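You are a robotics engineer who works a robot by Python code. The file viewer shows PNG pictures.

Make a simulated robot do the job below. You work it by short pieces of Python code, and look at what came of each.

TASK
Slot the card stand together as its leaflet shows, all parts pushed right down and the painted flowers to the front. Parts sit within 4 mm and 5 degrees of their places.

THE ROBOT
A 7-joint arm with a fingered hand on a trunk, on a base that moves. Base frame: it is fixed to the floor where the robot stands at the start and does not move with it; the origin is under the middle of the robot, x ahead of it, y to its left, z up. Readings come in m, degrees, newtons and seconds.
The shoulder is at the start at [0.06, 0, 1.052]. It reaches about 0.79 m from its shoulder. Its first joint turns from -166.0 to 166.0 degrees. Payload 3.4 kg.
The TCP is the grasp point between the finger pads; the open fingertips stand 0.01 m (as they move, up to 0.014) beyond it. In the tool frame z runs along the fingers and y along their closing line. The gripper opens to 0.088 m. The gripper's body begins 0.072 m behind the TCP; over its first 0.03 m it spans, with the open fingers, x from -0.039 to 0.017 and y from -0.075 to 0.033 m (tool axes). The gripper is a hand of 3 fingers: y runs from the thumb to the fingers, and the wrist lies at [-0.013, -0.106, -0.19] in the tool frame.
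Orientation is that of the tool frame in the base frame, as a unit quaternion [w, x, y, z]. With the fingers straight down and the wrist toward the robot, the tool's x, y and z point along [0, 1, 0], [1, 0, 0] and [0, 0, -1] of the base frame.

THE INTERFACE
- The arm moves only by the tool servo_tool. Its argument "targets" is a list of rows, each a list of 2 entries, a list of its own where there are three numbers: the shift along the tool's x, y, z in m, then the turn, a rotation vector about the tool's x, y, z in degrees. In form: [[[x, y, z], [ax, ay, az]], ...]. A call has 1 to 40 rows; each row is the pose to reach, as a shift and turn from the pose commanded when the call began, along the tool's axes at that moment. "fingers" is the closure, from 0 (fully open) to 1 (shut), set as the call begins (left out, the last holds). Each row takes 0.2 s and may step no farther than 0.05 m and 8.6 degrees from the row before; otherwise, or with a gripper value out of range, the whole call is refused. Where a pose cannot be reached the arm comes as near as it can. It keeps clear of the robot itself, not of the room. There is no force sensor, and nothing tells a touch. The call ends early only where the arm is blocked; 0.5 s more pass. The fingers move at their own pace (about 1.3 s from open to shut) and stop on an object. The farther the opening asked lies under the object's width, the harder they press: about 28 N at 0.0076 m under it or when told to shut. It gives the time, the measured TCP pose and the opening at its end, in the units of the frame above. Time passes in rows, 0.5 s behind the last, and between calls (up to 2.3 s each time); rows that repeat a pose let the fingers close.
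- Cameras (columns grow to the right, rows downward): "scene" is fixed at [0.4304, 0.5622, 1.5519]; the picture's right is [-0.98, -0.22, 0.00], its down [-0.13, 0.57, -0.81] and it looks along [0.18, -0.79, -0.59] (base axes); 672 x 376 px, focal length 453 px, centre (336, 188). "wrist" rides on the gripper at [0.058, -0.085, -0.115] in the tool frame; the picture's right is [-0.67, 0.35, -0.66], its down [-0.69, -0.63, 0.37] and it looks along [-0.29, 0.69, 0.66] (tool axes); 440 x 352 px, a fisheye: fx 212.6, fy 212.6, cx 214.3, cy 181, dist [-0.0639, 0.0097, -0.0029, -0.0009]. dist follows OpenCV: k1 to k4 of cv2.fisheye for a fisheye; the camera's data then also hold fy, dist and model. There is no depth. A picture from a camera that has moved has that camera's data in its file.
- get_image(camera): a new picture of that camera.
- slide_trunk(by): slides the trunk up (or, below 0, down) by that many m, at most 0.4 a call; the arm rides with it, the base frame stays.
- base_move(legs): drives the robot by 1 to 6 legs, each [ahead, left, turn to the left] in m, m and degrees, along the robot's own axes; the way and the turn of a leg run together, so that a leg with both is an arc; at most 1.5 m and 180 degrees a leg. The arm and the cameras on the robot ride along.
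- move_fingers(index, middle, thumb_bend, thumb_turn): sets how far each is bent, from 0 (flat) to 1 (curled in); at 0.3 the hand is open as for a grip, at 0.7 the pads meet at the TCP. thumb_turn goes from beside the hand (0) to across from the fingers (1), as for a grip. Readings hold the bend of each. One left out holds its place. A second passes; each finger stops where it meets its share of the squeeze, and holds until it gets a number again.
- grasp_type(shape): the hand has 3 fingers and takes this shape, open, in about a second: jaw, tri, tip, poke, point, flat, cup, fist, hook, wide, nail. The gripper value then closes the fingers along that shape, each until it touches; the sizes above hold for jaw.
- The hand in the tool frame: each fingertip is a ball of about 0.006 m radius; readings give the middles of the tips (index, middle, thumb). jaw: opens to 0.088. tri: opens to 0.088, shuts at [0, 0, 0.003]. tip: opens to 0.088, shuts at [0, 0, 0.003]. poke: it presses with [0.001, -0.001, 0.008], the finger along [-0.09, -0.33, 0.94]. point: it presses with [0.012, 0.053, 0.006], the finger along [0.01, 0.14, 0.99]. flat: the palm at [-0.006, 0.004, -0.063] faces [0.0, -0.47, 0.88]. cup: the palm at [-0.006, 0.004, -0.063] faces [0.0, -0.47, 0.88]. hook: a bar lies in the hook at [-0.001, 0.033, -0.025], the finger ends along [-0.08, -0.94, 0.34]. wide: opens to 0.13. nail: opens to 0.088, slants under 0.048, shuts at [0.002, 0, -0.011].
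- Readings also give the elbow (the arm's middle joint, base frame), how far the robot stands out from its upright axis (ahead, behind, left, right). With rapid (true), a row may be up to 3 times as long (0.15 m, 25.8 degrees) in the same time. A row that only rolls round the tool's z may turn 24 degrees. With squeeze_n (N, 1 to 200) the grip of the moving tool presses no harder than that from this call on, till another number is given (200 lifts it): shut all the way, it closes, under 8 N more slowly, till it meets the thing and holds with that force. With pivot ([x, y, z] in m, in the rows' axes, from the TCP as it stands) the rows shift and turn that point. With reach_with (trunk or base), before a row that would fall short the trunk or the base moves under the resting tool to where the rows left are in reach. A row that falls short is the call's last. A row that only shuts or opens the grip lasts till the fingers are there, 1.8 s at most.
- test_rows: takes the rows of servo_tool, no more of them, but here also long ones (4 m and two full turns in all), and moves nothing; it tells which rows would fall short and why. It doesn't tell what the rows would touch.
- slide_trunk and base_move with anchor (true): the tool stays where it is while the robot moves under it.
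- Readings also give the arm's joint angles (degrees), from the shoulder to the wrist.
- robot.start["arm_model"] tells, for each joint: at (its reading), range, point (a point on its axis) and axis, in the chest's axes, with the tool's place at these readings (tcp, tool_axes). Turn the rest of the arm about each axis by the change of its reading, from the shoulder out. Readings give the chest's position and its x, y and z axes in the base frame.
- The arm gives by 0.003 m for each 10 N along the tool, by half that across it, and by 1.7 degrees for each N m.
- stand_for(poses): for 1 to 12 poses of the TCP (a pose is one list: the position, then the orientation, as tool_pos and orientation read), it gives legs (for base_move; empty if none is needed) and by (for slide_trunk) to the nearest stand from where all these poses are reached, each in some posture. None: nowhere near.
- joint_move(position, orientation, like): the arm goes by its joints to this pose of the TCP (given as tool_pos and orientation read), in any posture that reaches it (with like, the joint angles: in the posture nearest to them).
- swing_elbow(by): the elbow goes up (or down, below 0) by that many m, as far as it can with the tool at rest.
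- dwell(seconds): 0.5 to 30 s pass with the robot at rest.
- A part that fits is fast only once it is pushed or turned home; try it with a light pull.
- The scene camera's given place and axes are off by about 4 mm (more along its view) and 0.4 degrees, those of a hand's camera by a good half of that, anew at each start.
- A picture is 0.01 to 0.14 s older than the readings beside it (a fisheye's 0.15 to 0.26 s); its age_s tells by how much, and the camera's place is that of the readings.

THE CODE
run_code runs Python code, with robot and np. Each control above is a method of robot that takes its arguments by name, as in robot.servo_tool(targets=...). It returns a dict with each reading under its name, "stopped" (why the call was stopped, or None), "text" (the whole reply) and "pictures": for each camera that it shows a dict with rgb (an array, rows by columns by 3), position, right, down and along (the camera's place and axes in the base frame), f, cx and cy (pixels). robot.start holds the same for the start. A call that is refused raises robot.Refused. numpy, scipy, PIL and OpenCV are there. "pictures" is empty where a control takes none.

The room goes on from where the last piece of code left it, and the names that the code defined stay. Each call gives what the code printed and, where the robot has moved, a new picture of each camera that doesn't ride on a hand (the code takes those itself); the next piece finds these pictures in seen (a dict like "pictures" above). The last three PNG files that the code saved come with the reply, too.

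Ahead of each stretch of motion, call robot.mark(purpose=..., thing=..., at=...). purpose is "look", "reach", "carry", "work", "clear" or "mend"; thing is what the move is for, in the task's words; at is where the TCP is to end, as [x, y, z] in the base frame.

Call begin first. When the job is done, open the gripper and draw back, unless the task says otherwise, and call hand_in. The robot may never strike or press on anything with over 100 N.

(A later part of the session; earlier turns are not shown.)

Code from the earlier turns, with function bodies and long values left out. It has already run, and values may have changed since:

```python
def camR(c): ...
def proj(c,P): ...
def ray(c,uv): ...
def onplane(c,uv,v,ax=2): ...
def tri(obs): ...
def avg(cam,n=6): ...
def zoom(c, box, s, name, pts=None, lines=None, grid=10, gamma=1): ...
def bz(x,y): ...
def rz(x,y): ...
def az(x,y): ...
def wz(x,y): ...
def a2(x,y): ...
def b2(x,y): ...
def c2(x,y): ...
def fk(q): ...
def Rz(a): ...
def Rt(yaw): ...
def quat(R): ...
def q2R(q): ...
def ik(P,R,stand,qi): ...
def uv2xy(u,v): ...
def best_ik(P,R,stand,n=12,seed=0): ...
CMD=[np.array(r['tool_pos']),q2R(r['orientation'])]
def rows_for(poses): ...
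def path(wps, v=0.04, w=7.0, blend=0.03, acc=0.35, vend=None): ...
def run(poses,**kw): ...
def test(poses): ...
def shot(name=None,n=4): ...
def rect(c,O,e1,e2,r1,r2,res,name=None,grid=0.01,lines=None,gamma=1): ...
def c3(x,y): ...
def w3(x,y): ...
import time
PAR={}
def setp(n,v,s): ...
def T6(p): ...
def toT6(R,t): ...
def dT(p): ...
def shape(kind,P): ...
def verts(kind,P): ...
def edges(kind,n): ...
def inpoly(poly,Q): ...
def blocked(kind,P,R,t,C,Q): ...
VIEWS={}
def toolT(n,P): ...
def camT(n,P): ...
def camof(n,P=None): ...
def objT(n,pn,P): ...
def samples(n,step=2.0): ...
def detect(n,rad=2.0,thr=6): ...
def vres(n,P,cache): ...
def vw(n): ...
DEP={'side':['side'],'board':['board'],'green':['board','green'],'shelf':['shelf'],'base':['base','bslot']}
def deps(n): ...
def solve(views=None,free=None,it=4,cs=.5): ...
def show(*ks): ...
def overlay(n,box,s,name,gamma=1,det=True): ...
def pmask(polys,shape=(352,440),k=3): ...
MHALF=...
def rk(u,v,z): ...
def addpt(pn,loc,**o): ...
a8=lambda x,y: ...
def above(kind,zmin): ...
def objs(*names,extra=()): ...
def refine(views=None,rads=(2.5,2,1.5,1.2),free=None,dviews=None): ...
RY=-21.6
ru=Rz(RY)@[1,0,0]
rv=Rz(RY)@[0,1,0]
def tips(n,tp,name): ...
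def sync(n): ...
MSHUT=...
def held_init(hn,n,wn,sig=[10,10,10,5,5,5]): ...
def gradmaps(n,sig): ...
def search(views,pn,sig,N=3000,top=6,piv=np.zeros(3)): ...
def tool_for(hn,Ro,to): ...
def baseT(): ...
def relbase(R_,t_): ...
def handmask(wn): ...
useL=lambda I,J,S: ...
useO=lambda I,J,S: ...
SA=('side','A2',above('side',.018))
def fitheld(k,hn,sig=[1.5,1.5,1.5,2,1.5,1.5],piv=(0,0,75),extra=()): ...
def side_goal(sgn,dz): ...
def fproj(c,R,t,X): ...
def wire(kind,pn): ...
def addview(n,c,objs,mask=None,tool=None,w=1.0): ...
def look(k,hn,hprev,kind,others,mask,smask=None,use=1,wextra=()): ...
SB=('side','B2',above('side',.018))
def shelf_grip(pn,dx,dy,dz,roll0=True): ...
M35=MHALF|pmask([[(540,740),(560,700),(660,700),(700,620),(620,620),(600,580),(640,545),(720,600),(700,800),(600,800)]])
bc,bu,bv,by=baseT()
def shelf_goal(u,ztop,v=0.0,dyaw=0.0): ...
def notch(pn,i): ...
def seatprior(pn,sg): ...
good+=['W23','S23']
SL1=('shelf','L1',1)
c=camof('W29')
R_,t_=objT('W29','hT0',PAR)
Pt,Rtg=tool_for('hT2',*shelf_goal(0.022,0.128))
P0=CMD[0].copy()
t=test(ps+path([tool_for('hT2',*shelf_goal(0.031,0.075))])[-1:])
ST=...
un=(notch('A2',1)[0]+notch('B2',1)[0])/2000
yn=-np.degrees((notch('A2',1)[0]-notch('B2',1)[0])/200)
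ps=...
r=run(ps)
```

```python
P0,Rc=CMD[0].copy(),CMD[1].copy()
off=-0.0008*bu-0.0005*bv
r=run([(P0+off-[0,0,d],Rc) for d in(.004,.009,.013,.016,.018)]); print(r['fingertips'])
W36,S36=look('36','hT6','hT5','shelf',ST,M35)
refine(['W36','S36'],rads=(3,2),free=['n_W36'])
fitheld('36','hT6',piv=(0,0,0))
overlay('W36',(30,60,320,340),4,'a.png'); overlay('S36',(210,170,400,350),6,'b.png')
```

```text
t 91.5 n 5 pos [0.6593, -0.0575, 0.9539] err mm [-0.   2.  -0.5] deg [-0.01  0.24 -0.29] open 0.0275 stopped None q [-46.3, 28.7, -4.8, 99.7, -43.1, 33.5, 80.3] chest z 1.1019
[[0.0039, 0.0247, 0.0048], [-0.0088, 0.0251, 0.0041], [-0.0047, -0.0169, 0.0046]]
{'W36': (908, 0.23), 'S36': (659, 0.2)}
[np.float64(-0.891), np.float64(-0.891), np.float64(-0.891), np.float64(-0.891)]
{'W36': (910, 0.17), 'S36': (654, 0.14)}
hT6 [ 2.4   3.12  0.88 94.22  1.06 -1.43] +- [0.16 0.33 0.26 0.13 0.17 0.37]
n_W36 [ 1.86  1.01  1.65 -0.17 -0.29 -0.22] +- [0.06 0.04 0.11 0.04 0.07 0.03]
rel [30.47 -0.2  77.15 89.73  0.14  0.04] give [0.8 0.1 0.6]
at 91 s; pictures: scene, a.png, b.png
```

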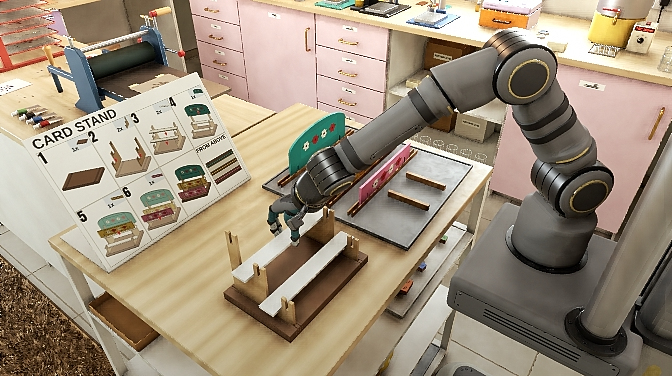

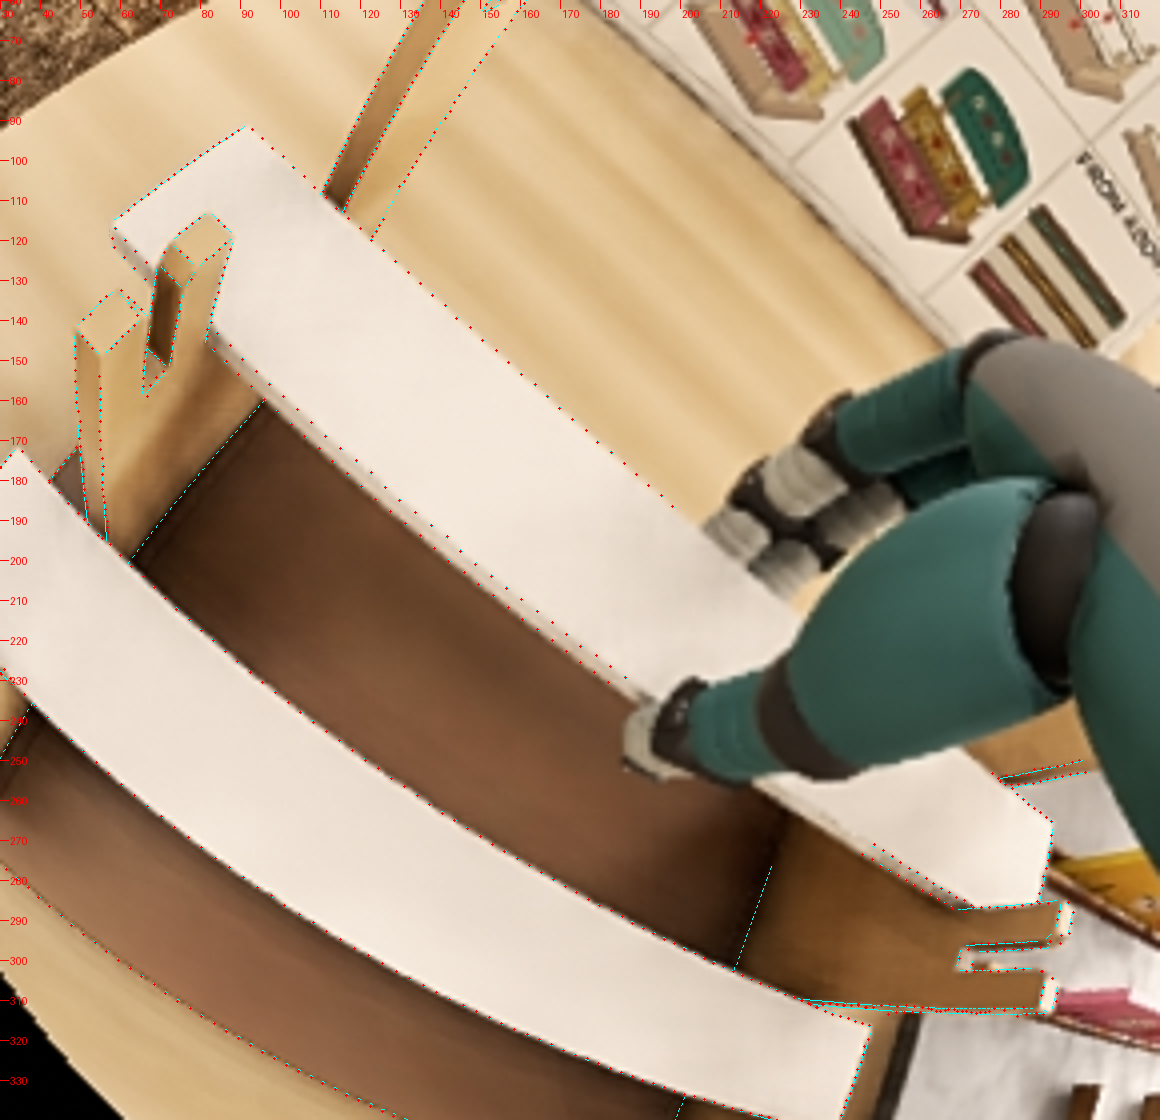

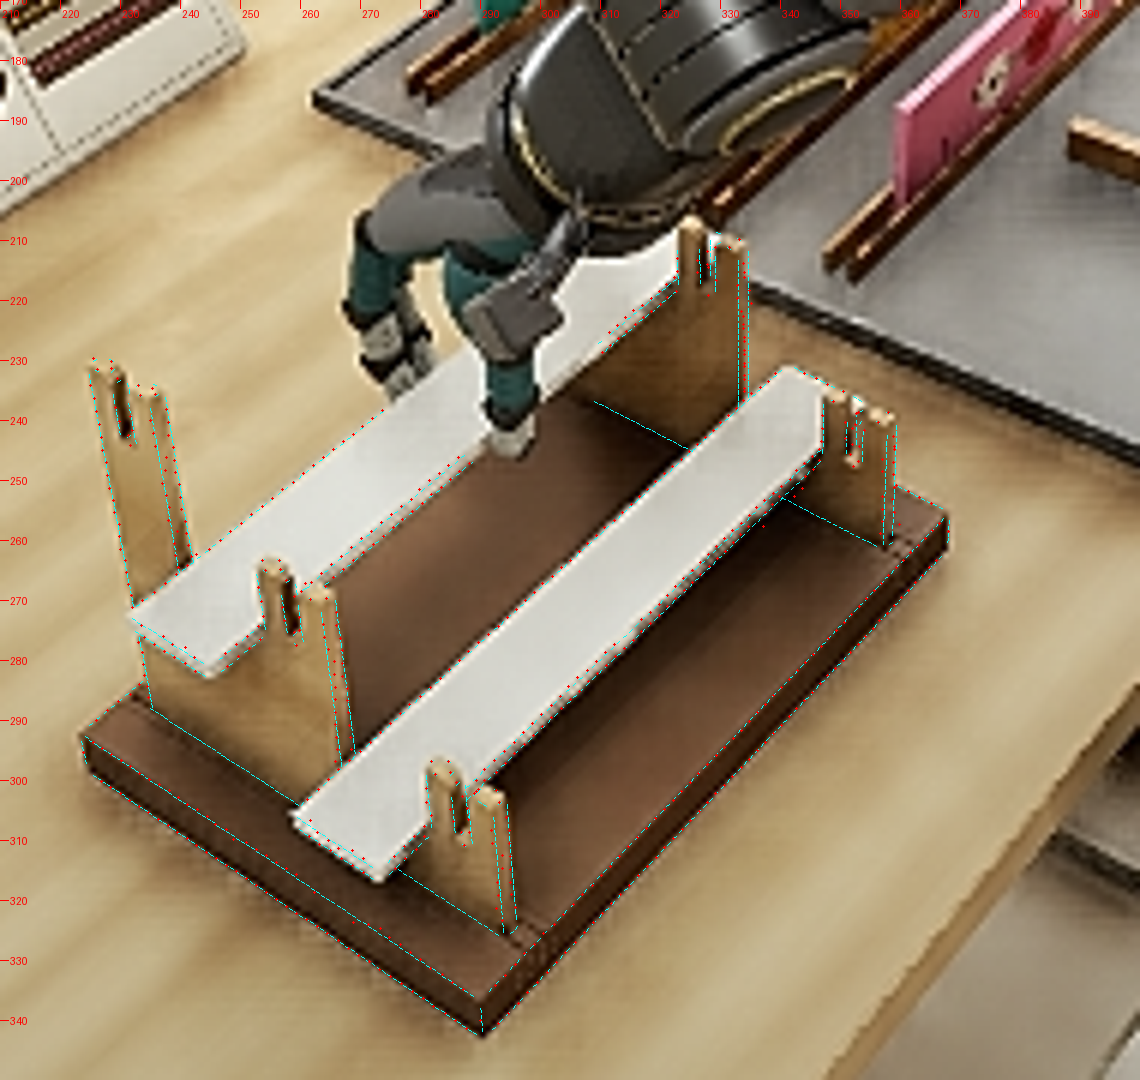

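```python
setp('L2',toT6(*objT('W36','hT6',PAR)),[2,2,2,1,1,1])
_objT0=objT; BC0=PAR['BASE'][:3].copy()/1000
def objT(n,pn,P):
    if '@' in pn:
        a,k=pn.split('@'); R_,t_=T6(P[a]); Q=Rz(P[k][2]); return Q@R_,BC0+Q@(t_-BC0)+np.r_[P[k][:2]/1000,0]
    return _objT0(n,pn,P)
def deps(n):
    v=VIEWS[n]; d={'mount' if 'T' in v else 'scene'}
    if v['tool']: d.add('n_'+v['tool'])
    for o in v['obs']: d|={*o['pn'].split('@'),*DEP[o['kind']]}
    for pn,_,_ in v['pts']: d|=set(pn.split('@'))
    return d
setp('k1',[0,0,0],[3,3,1]); KCUR='k1'
def baseT():
    R_,t_=objT(None,'BASE@'+KCUR,PAR); return t_, -R_[:,1], R_[:,0], toT6(R_,t_)[3]-90
PARTS=[('base','BASE',useO),SA,SB,SL1,('shelf','L2',1)]
def stand(k=None): return [(a,b+'@'+(k or KCUR),u) for a,b,u in PARTS]
def board_grip(pn,h,du=0.0):
    R_,t_=T6(PAR[pn]); return t_+R_@[0,0,h]+du*ru+0.001*rv
gG=board_grip('G',0.092,0.002); print(gG)
P0,Rc=CMD[0].copy(),CMD[1].copy()
up=P0+[0,0,0.105]
ps=path([(P0+[0,0,0.05],Rc),(up-0.015*bv,Rt(by)),(up-0.14*bv+[0,0,0.01],Rt(by)),(gG+0.05*rv-0.025*ru+[0,0,0.09],Rt(RY)),(gG+[0,0,0.065],Rt(RY)),(gG+[0,0,0.045],Rt(RY))],v=0.047,blend=0.02)
t=test(ps+[(gG,Rt(RY))])
if t['text'].startswith('every'):
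    robot.mark(purpose='clear',thing='second shelf',at=[float(x) for x in up])
    r=run([(P0,Rc)],fingers=0.38); print(r['fingertips'],r['shape'])
    robot.mark(purpose='reach',thing='green back board',at=[float(x) for x in gG])
    r=run(ps,fingers=0.5,squeeze_n=200); print(r['fingertips'])
    W37=shot('w.png'); S37=avg('scene',4)
    addview('W37',W37,objs('P2','Y','G'),MHALF)
    addview('S37',S37,stand(),handmask('W37'),tool='W37')
    refine(['W37','S37'],rads=(3,2,1.2),free=['n_W37','k1'])
    show('n_W37','k1'); 
    overlay('W37',(0,60,380,352),3,'a.png'); overlay('S37',(210,170,400,350),6,'b.png')
```

```text
[ 0.711  -0.4983  0.9607]
every row is in reach
fingertips at the last pose, as now bent (base frame): [[0.732, -0.504, 0.952], [0.727, -0.516, 0.952], [0.69, -0.495, 0.951]]
t 93.5 n 1 pos [0.6589, -0.0587, 0.9511] err mm [-0.4  0.8 -3.3] deg [-0.13  0.43 -0.28] open 0.0562 stopped None q [-46.4, 29.0, -4.9, 99.9, -43.2, 33.2, 80.6] chest z 1.1017
[[0.0053, 0.0331, 0.0028], [-0.0088, 0.0331, 0.003], [-0.0001, -0.0339, 0.003]] jaw
t 97.5 n 15 pos [0.7083, -0.4997, 1.0007] err mm [-2.7 -1.4 -5. ] deg [ 0.09  0.06 -0.16] open 0.0436 stopped None q [12.0, 52.5, 0.8, 51.5, 11.6, 40.4, -19.9] chest z 1.1006
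[[0.0047, 0.0273, 0.0034], [-0.0087, 0.028, 0.0028], [-0.0001, -0.029, 0.0034]]
{'W37': (161, 0.23), 'S37': (770, 0.1)}
n_W37 [-0.76  0.83  0.17  0.15  0.01  0.04] +- [0.36 0.45 0.39 0.19 0.18 0.09]
k1 [0.12 0.02 0.03] +- [0.07 0.11 0.05]
at 98 s; pictures: scene, w.png, a.png, b.png
```

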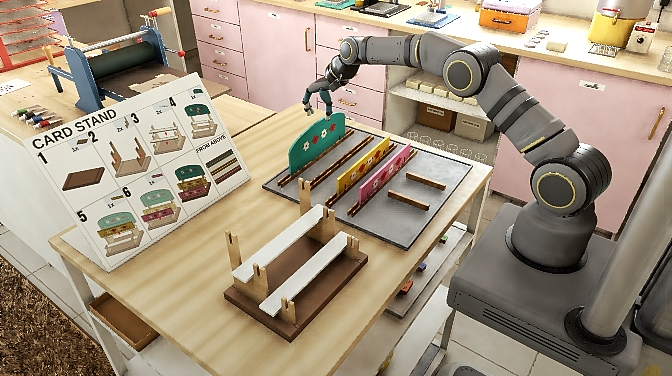

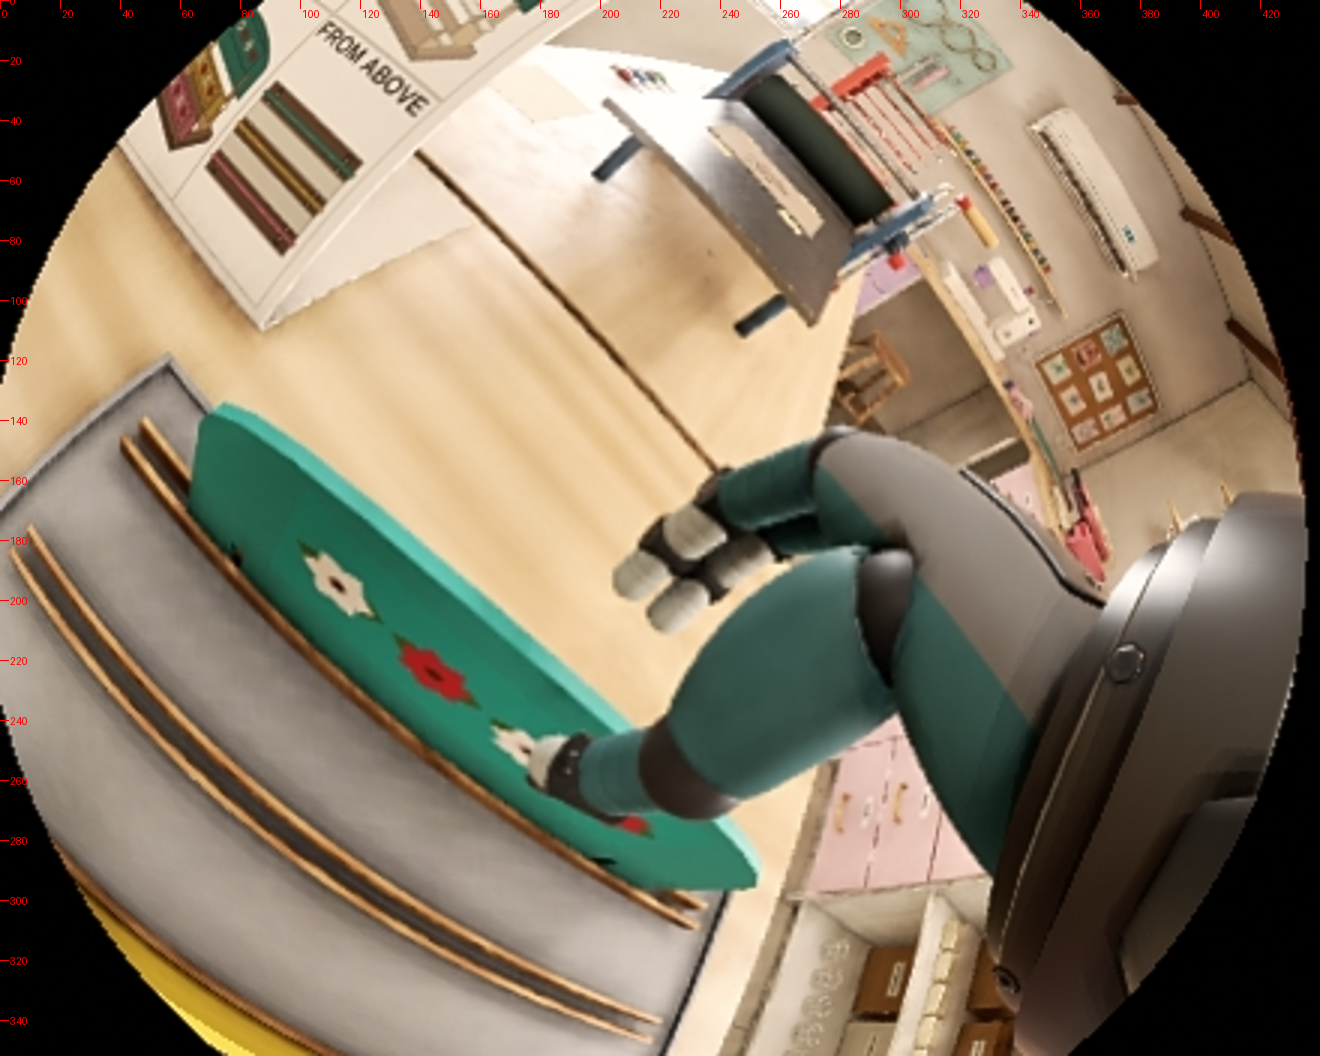

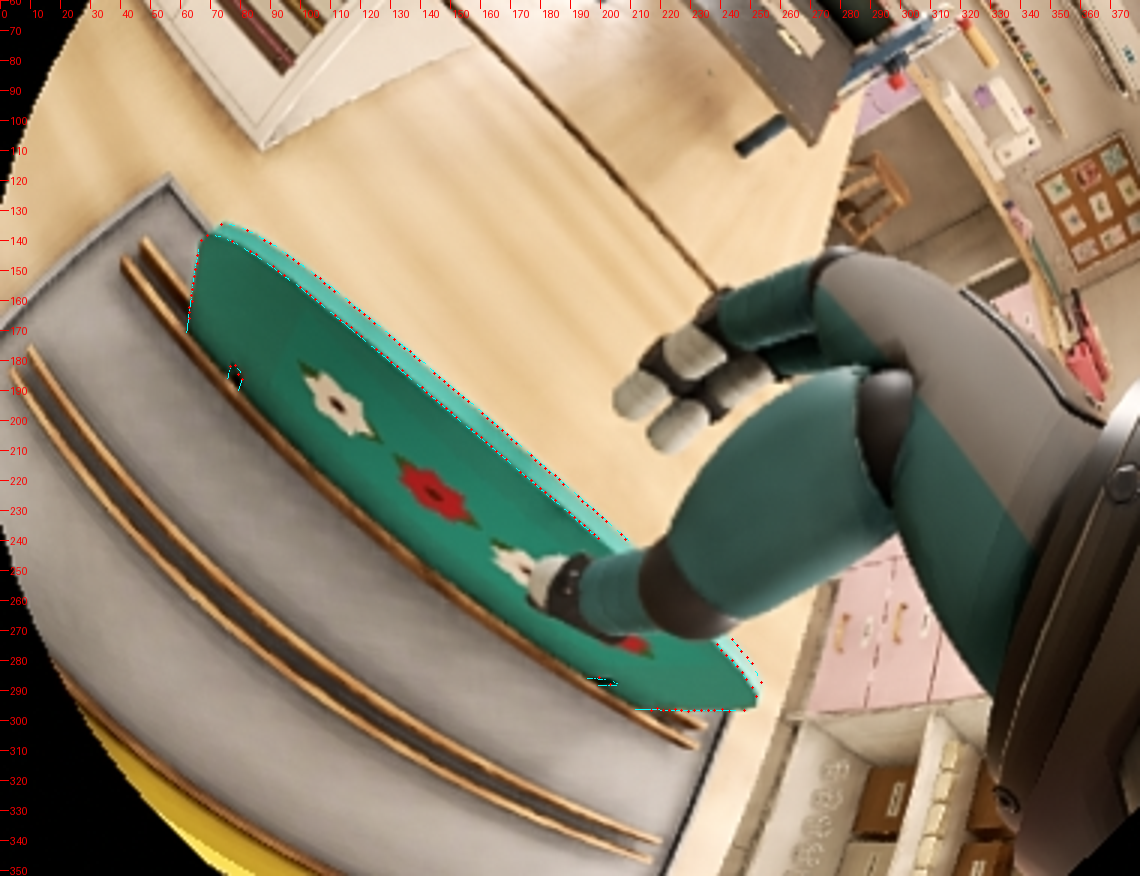

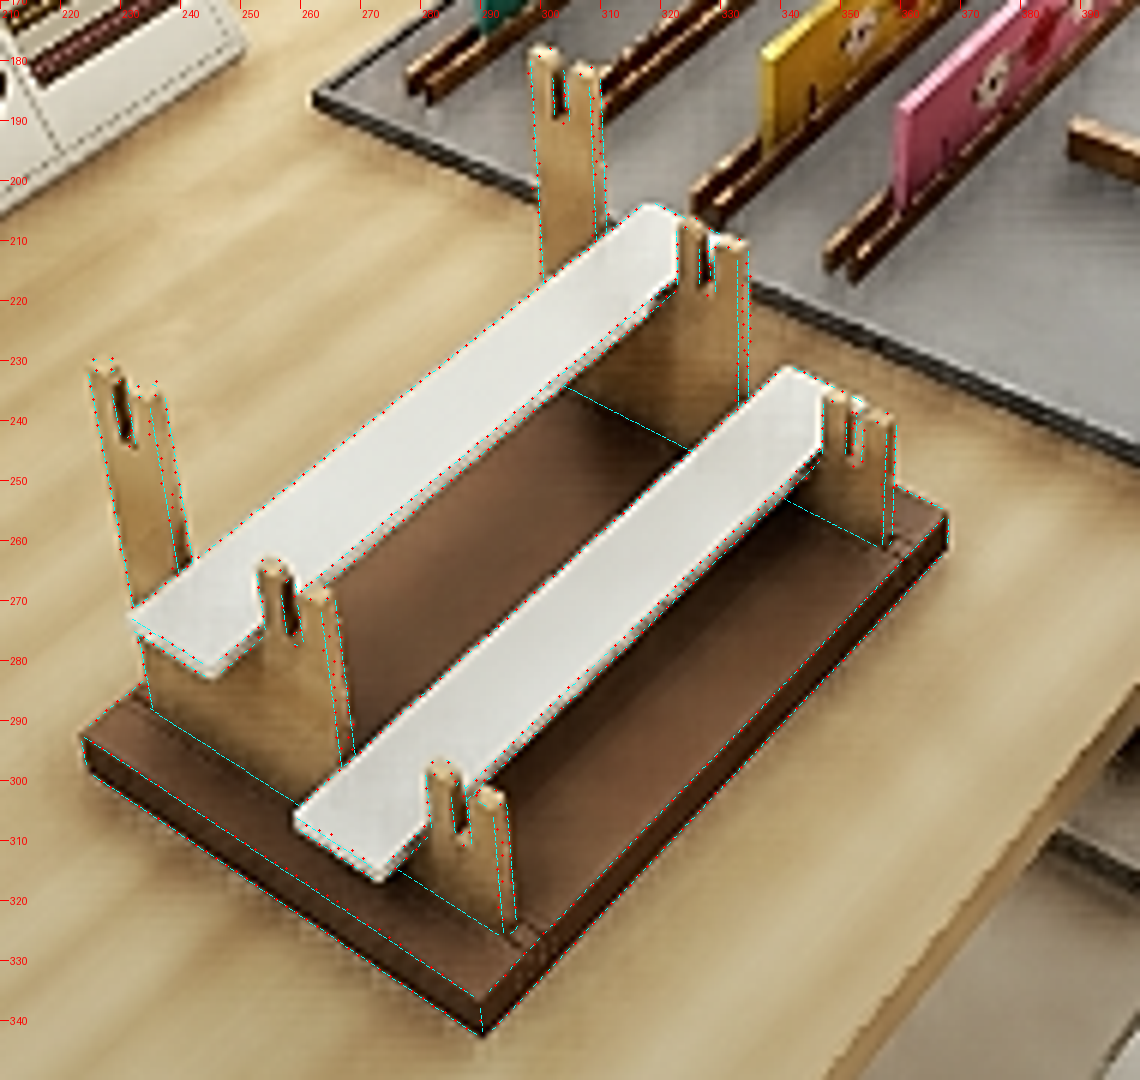

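```python
sync('W37')
r=run(path([(gG,Rt(RY))],v=0.02))
r=run([(CMD[0].copy(),CMD[1])],fingers=1.0); print(r['fingertips'],r['bend'])
W38=shot()
addview('W38',W38,objs('P2','Y',extra=[('green','hG0',above('green',.016))]),MSHUT)
held_init('hG0','W38','G')
search(['W38'],'hG0',[2,1.5,1.5,1.5,1,3],piv=np.array([0,0,20]),N=2000,top=4)
refine(['W38'],rads=(2,1.5,1.2),free=['hG0','n_W38']); show('hG0')
overlay('W38',(20,60,380,352),3,'a.png')
```

```text
sync [-2.2 -1.3 -5.6] [ 0.24  0.05 -0.21]
t 98.9 n 4 pos [0.7105, -0.4959, 0.9621] err mm [-0.5  2.4  1.4] deg [ 0.09  0.06 -0.16] open 0.0436 stopped None q [12.1, 55.2, 1.5, 54.1, 11.9, 35.2, -20.9] chest z 1.1006
t 101.2 n 1 pos [0.7104, -0.4966, 0.9615] err mm [-0.6  1.7  0.8] deg [ 0.09  0.06 -0.16] open 0.0 stopped None q [12.1, 55.2, 1.6, 54.1, 11.9, 35.1, -21.0] chest z 1.1006
[[0.0052, 0.0047, 0.0029], [-0.0121, 0.0051, 0.003], [-0.0002, -0.0071, 0.0017]] [0.7, 0.7, 0.69, 1.0]
[np.float64(-0.903), np.float64(-0.903), np.float64(-0.902), np.float64(-0.9)]
{'W38': (192, 0.17)}
hG0 [ -2.56  -1.32 -93.36  89.4    1.75   1.06] +- [0.36 0.35 0.53 0.28 0.58 0.26]
at 101 s; pictures: scene, a.png
```

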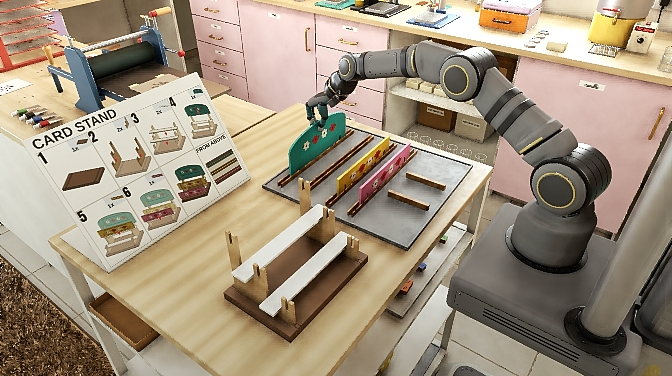

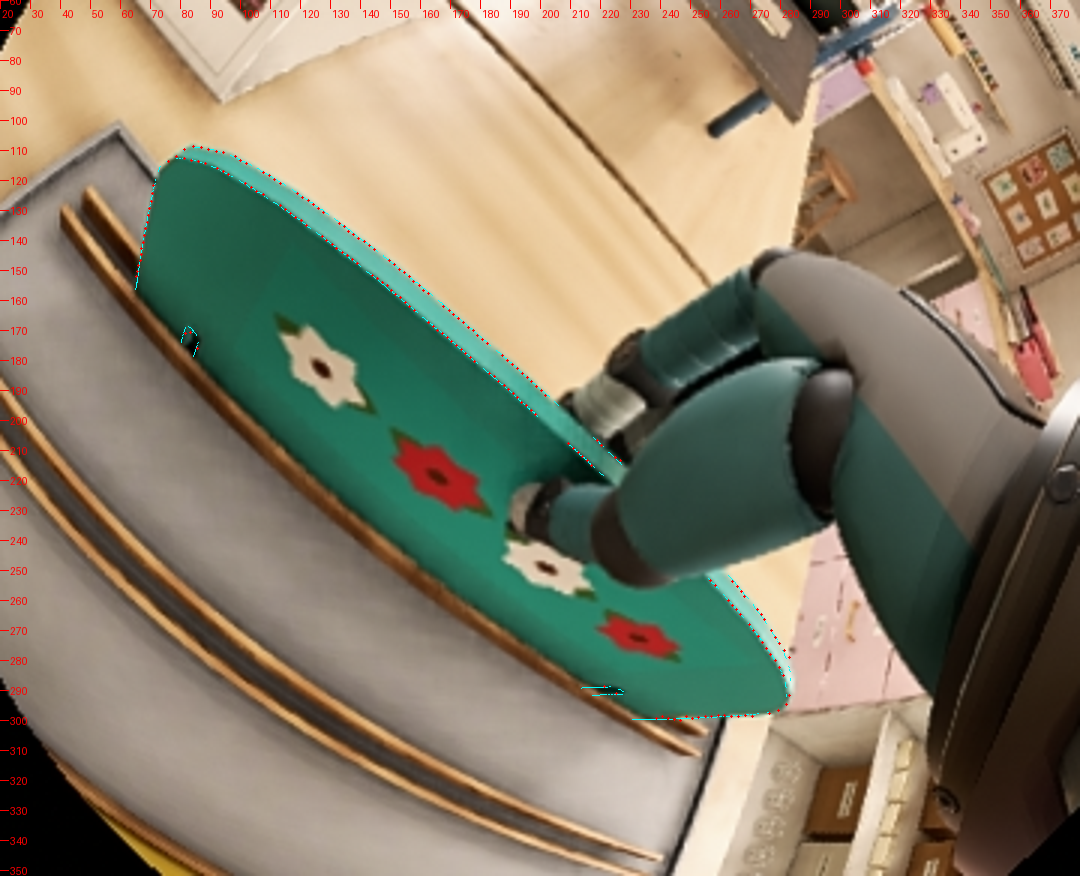

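```python
bc,bu,bv,by=baseT()
def board_goal(u,z,v=0.0,dyaw=0.0):
    bc,bu,bv,by=baseT(); return Rz(by+90+dyaw), bc+u*bu+v*bv+[0,0,z]
P0,Rc=CMD[0].copy(),CMD[1].copy()
Pt=bc+0.064*bu+[0,0,0.170+0.092]
ps=path([(P0+[0,0,0.045],Rc),(P0-0.05*bu+0.03*bv+[0,0,0.13],Rt(RY-1)),(Pt+0.05*bu-0.26*bv+[0,0,0.02],Rt(by)),(Pt-0.04*bv+[0,0,0.015],Rt(by)),(Pt,Rt(by))],v=0.04,blend=0.022,acc=0.25)
t=test(ps+[(Pt-[0,0,0.08],Rt(by))])
if t['text'].startswith('every'):
    robot.mark(purpose='carry',thing='green back board',at=[float(x) for x in Pt-[0,0,0.073]])
    r=run(ps); print(r['fingertips'])
    W39,S39=look('39','hG1','hG0','green',stand(),MSHUT)
    refine(['W39'],rads=(3,2),free=['n_W39'])
    fitheld('39','hG1',sig=[2,2,2,3,2,3],piv=(0,0,92))
    overlay('W39',(0,60,380,352),3,'a.png'); overlay('S39',(190,130,400,350),5,'b.png')
```

```text
every row is in reach
fingertips at the last pose, as now bent (base frame): [[0.702, -0.067, 1.059], [0.695, -0.083, 1.059], [0.689, -0.067, 1.06]]
t 105.5 n 18 pos [0.6962, -0.0683, 1.1418] err mm [1.7 2.9 1.1] deg [ 0.03  0.16 -0.32] open 0.0 stopped None q [-35.6, 22.9, 5.6, 72.7, -29.8, 58.3, 50.6] chest z 1.1013
[[0.0052, 0.0047, 0.0029], [-0.0084, 0.0048, 0.0023], [-0.0002, -0.0071, 0.0017]]
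{'W39': (841, 0.17)}
[np.float64(-0.887), np.float64(-0.887), np.float64(-0.887), np.float64(-0.887)]
{'W39': (1009, 0.11), 'S39': (931, 0.11)}
hG1 [ -7.63   0.98 -92.01  88.64  -1.2    3.87] +- [0.1  0.15 0.21 0.08 0.16 0.09]
n_W39 [ 0.38 -0.79 -0.37 -0.11  0.02 -0.11] +- [0.28 0.36 0.26 0.09 0.07 0.05]
rel [ 57.51   2.91 171.04  88.35  -1.13   4.03] give [2.1 1.3 1. ]
at 105 s; pictures: scene, a.png, b.png
```

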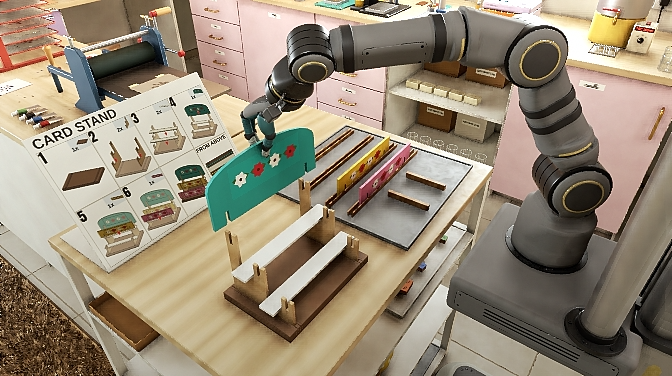

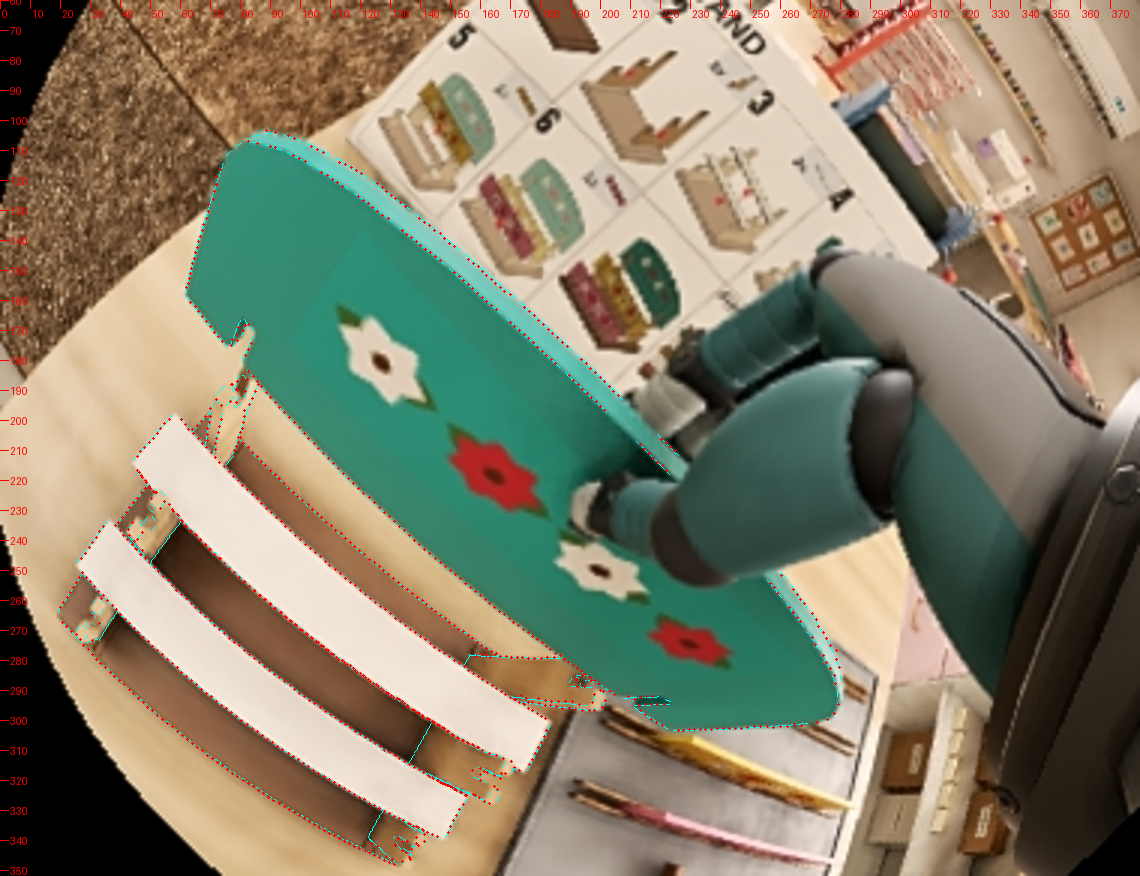

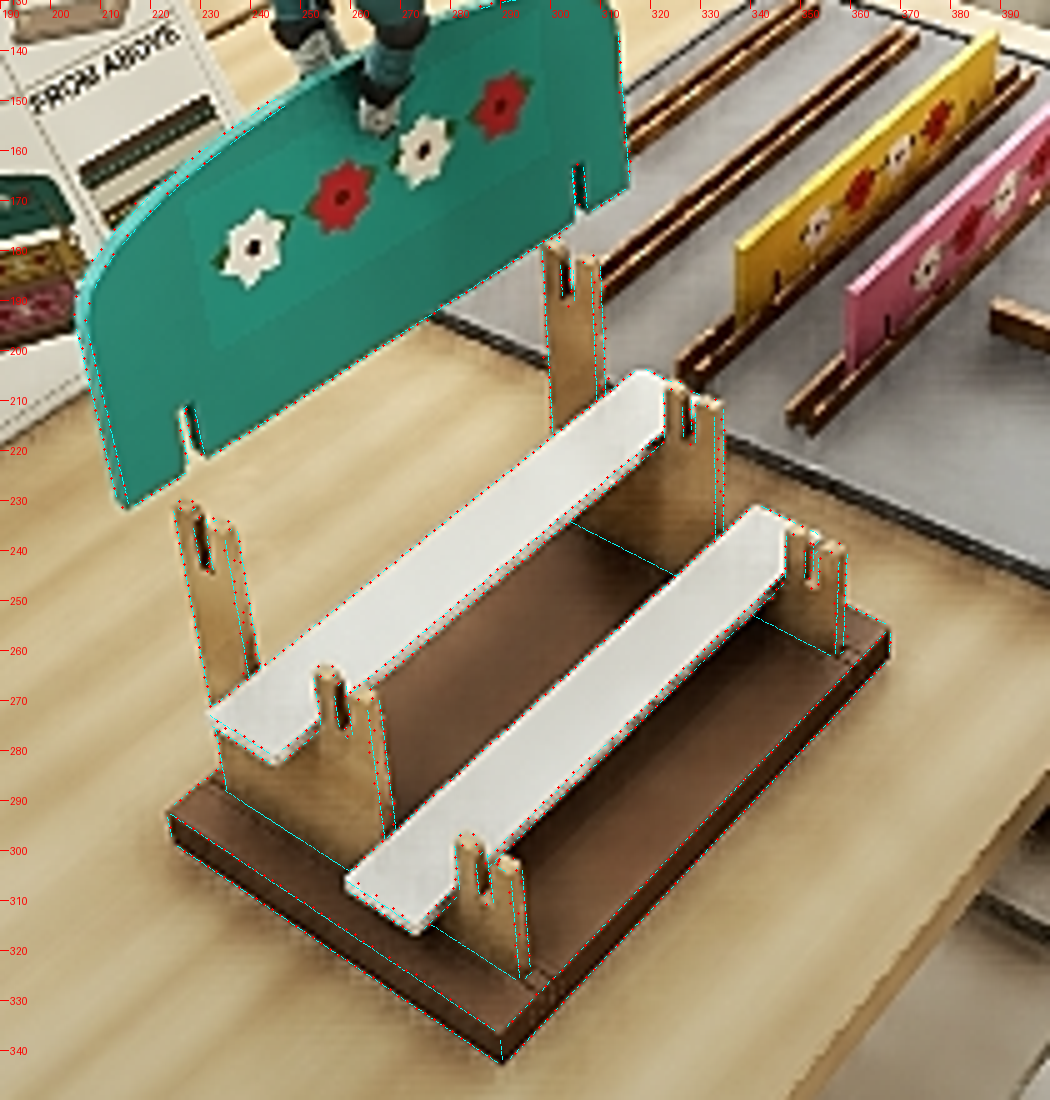

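```python
good+=['W37','S37','W39','S39']; t0=time.time(); refine(good,rads=(1.5,1.2)); print(time.time()-t0)
show('board','green','side','hG1','k1','mount')
def slotu(i):
    o=[]
    for pn in('A2','B2'):
        R_,t_=objT(None,pn+'@'+KCUR,PAR); o.append(relbase(np.eye(3),R_@np.array([(i-1)*.062,0,.07+.045*i-.01])+t_)[:3])
    print('slots',o); return (o[0][0]+o[1][0])/2000,(o[0][1]+o[1][1])/2000,-np.degrees((o[0][0]-o[1][0])/200)
su,sv_,sy=slotu(2); print(relbase(*objT('W39','hG1',PAR)))
sync('W39')
r=run(path([tool_for('hG1',*board_goal(su,0.150,sv_,sy))],v=0.009,w=2)); print(r['fingertips'])
W40,S40=look('40','hG2','hG1','green',stand(),MSHUT)
refine(['W40'],rads=(3,2),free=['n_W40'])
fitheld('40','hG2',sig=[1.5,1.5,1.5,2,1,2],piv=(0,0,92))
overlay('W40',(20,90,300,352),4,'a.png'); overlay('S40',(190,130,340,270),7,'b.png')
```

```text
{'S0': (980, 0.1), 'W0': (603, 0.19), 'W1': (773, 0.23), 'W2': (1232, 0.09), 'W3': (637, 0.14), 'W4': (633, 0.17), 'W5': (516, 0.12), 'S5': (532, 0.07), 'W6': (398, 0.13), 'S6': (437, 0.06), 'W11': (549, 0.12), 'W12': (663, 0.14), 'W13': (800, 0.16), 'S13': (816, 0.1), 'W20': (767, 0.12), 'S20': (907, 0.1), 'W22': (877, 0.12), 'S22': (521, 0.09), 'W23': (895, 0.13), 'S23': (526, 0.1), 'W37': (160, 0.17), 'S37': (777, 0.09), 'W39': (1007, 0.11), 'S39': (937, 0.1)}
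24.42963171005249
board [258.97  55.01  99.89   6.98  24.69   6.08] +- [0.37 0.29 0.23 0.35 0.59 0.04]
green [ 73.59 113.56   0.99] +- [0.9  0.46 0.03]
side [62.16 26.04  6.59 69.97 45.22 29.89 24.89  5.85  1.97] +- [0.08 0.05 0.05 0.18 0.08 0.11 0.09 0.03 0.06]
hG1 [ -7.36   0.84 -92.6   88.69  -1.29   3.52] +- [0.48 0.47 1.07 0.12 0.19 0.2 ]
k1 [ 0.11  0.01 -0.01] +- [0.07 0.1  0.04]
mount [-0.36  1.33 -0.19  0.   -0.   -0.3 ] +- [0.44 0.47 1.03 0.08 0.07 0.09]
slots [array([ 62.01, 100.09, 135.78]), array([  61.5 , -100.41,  135.82])]
[ 57.76   2.74 170.55  88.44  -1.22   3.67]
sync [2.1 1.3 1.2] [ 0.01  0.16 -0.27]
t 107.9 n 5 pos [0.693, -0.0686, 1.1197] err mm [-1.6  1.2 -1.9] deg [-0.1   0.34  0.13] open 0.0 stopped None q [-37.7, 20.8, 4.1, 80.6, -35.4, 51.9, 55.2] chest z 1.1013
[[0.0052, 0.0047, 0.0029], [-0.0084, 0.0048, 0.0023], [-0.0002, -0.0071, 0.0017]]
{'W40': (1050, 0.19)}
[np.float64(-0.883), np.float64(-0.883), np.float64(-0.882), np.float64(-0.882)]
{'W40': (1049, 0.12), 'S40': (918, 0.1)}
hG2 [ -7.66   0.25 -92.64  88.54  -0.82   3.66] +- [0.09 0.13 0.19 0.07 0.15 0.08]
n_W40 [ 0.84  2.14  0.27  0.05 -0.11 -0.09] +- [0.24 0.29 0.21 0.08 0.07 0.05]
rel [ 60.81  -0.86 150.21  89.8    0.64   0.18] give [-0.5  0.4  0.3]
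at 108 s; pictures: scene, a.png, b.png
```

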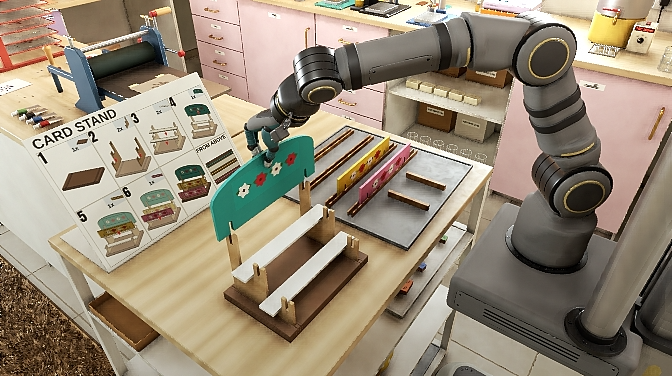

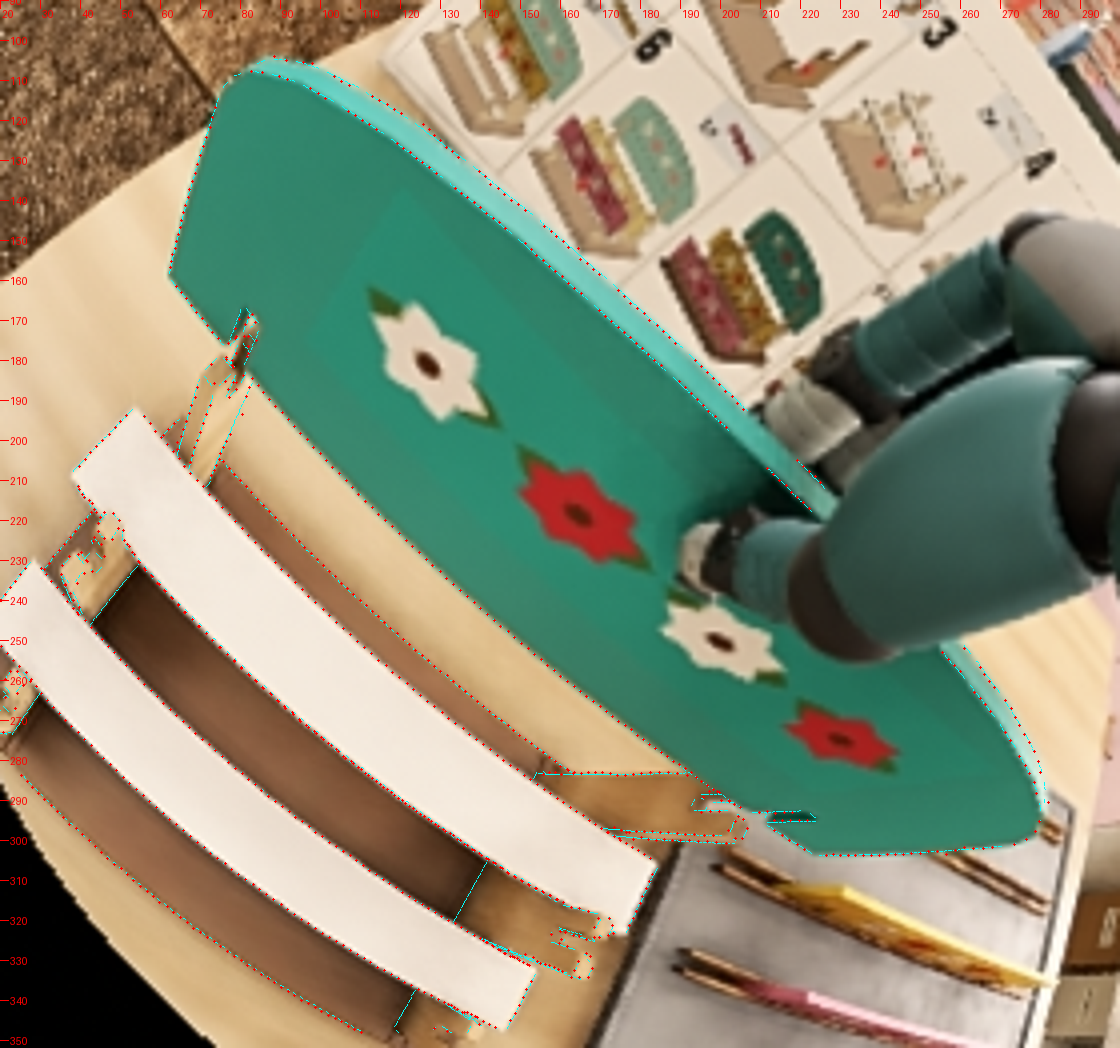

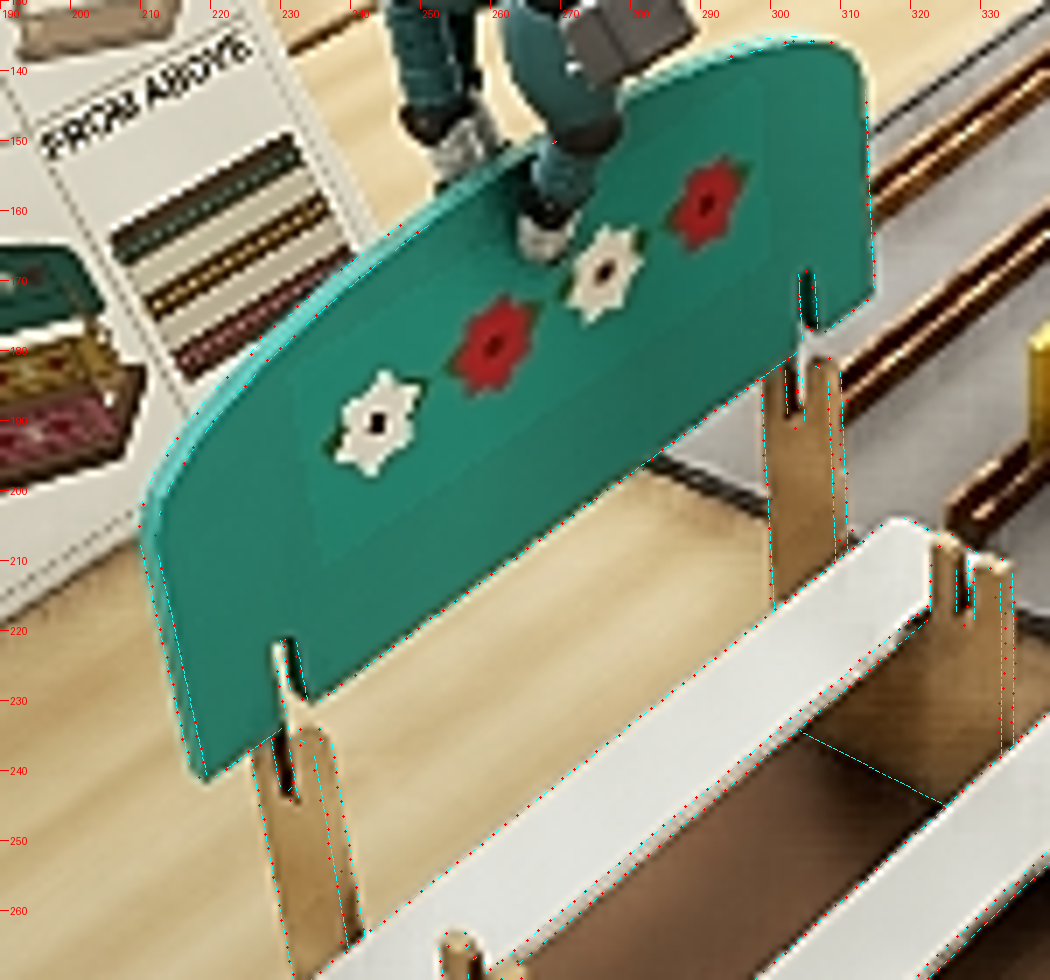

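```python
sync('W40')
robot.mark(purpose='work',thing='green back board',at=[float(x) for x in tool_for('hG2',*board_goal(su,0.096,sv_,sy))[0]])
r=run([tool_for('hG2',*board_goal(su,z,sv_,sy)) for z in(.149,.147,.144,.140,.135,.130,.126)]); print(r['fingertips'])
W41,S41=look('41','hG3','hG2','green',stand(),MSHUT)
refine(['W41'],rads=(3,2),free=['n_W41'])
fitheld('41','hG3',sig=[1.5,1.5,1.5,1,1,2],piv=(0,0,92))
overlay('S41',(190,130,340,270),7,'b.png')
```

```text
sync [-0.5  0.4  0.3] [-0.16  0.11  0.13]
t 109.9 n 7 pos [0.6928, -0.0684, 1.0975] err mm [-1.8  1.5 -0.1] deg [ 0.02  0.15 -0.03] open 0.0 stopped None q [-38.0, 21.1, 3.4, 84.7, -37.0, 47.6, 58.5] chest z 1.1013
[[0.0052, 0.0047, 0.0029], [-0.0084, 0.0048, 0.0023], [0.0011, -0.0076, 0.002]]
{'W41': (1027, 0.13)}
[np.float64(-0.895), np.float64(-0.895), np.float64(-0.895), np.float64(-0.895)]
{'W41': (1020, 0.11), 'S41': (884, 0.09)}
hG3 [ -7.56   0.01 -92.62  88.49  -0.8    3.61] +- [0.09 0.14 0.19 0.07 0.15 0.08]
n_W41 [ 0.25  0.86  0.4  -0.02 -0.1  -0.03] +- [0.21 0.26 0.19 0.09 0.07 0.04]
rel [ 61.7   -0.63 125.39  89.75   0.04   0.  ] give [-0.1 -0.2 -0.6]
at 110 s; pictures: scene, b.png
```

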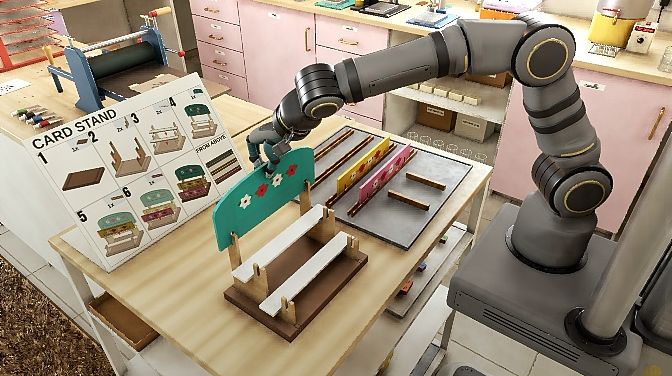

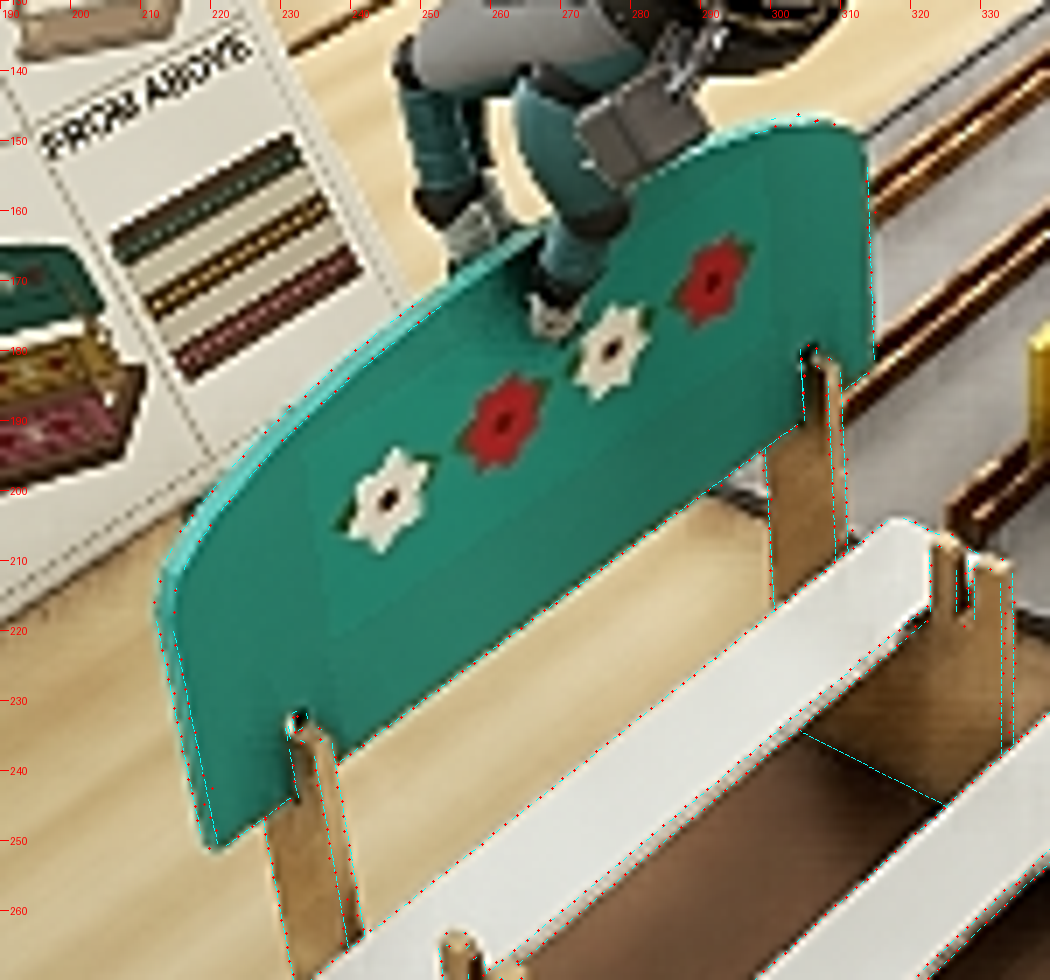

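```python
P0,Rc=CMD[0].copy(),CMD[1].copy()
r=run([(P0+0.0004*bv-[0,0,d],Rc) for d in(.002,.004,.007,.011,.016)]); print(r['fingertips'])
W42,S42=look('42','hG4','hG3','green',stand(),MSHUT)
refine(['W42'],rads=(3,2),free=['n_W42'])
fitheld('42','hG4',sig=[1.5,1.5,2,1,1,2],piv=(0,0,92))
overlay('S42',(190,130,340,270),7,'b.png')
```

```text
t 111.6 n 5 pos [0.6922, -0.0726, 1.089] err mm [-2.5 -3.   7.4] deg [-0.04 -0.17 -0.18] open 0.0 stopped None q [-38.3, 21.4, 2.8, 86.4, -38.2, 45.7, 60.2] chest z 1.1017
[[0.0052, 0.0047, 0.0029], [-0.0084, 0.0048, 0.0023], [0.0011, -0.0076, 0.002]]
{'W42': (924, 0.2)}
[np.float64(-0.895), np.float64(-0.895), np.float64(-0.895), np.float64(-0.893)]
{'W42': (1008, 0.13), 'S42': (875, 0.11)}
hG4 [ -6.57   3.1  -91.28  87.96  -3.43   2.83] +- [0.1  0.13 0.19 0.07 0.15 0.08]
n_W42 [ 0.2   0.8   0.43 -0.28 -0.07 -0.23] +- [0.22 0.26 0.19 0.09 0.07 0.05]
rel [ 63.54   0.31 117.8   89.18  -2.57  -1.24] give [-0.9 -2.6  6.5]
at 112 s; pictures: scene, b.png
```

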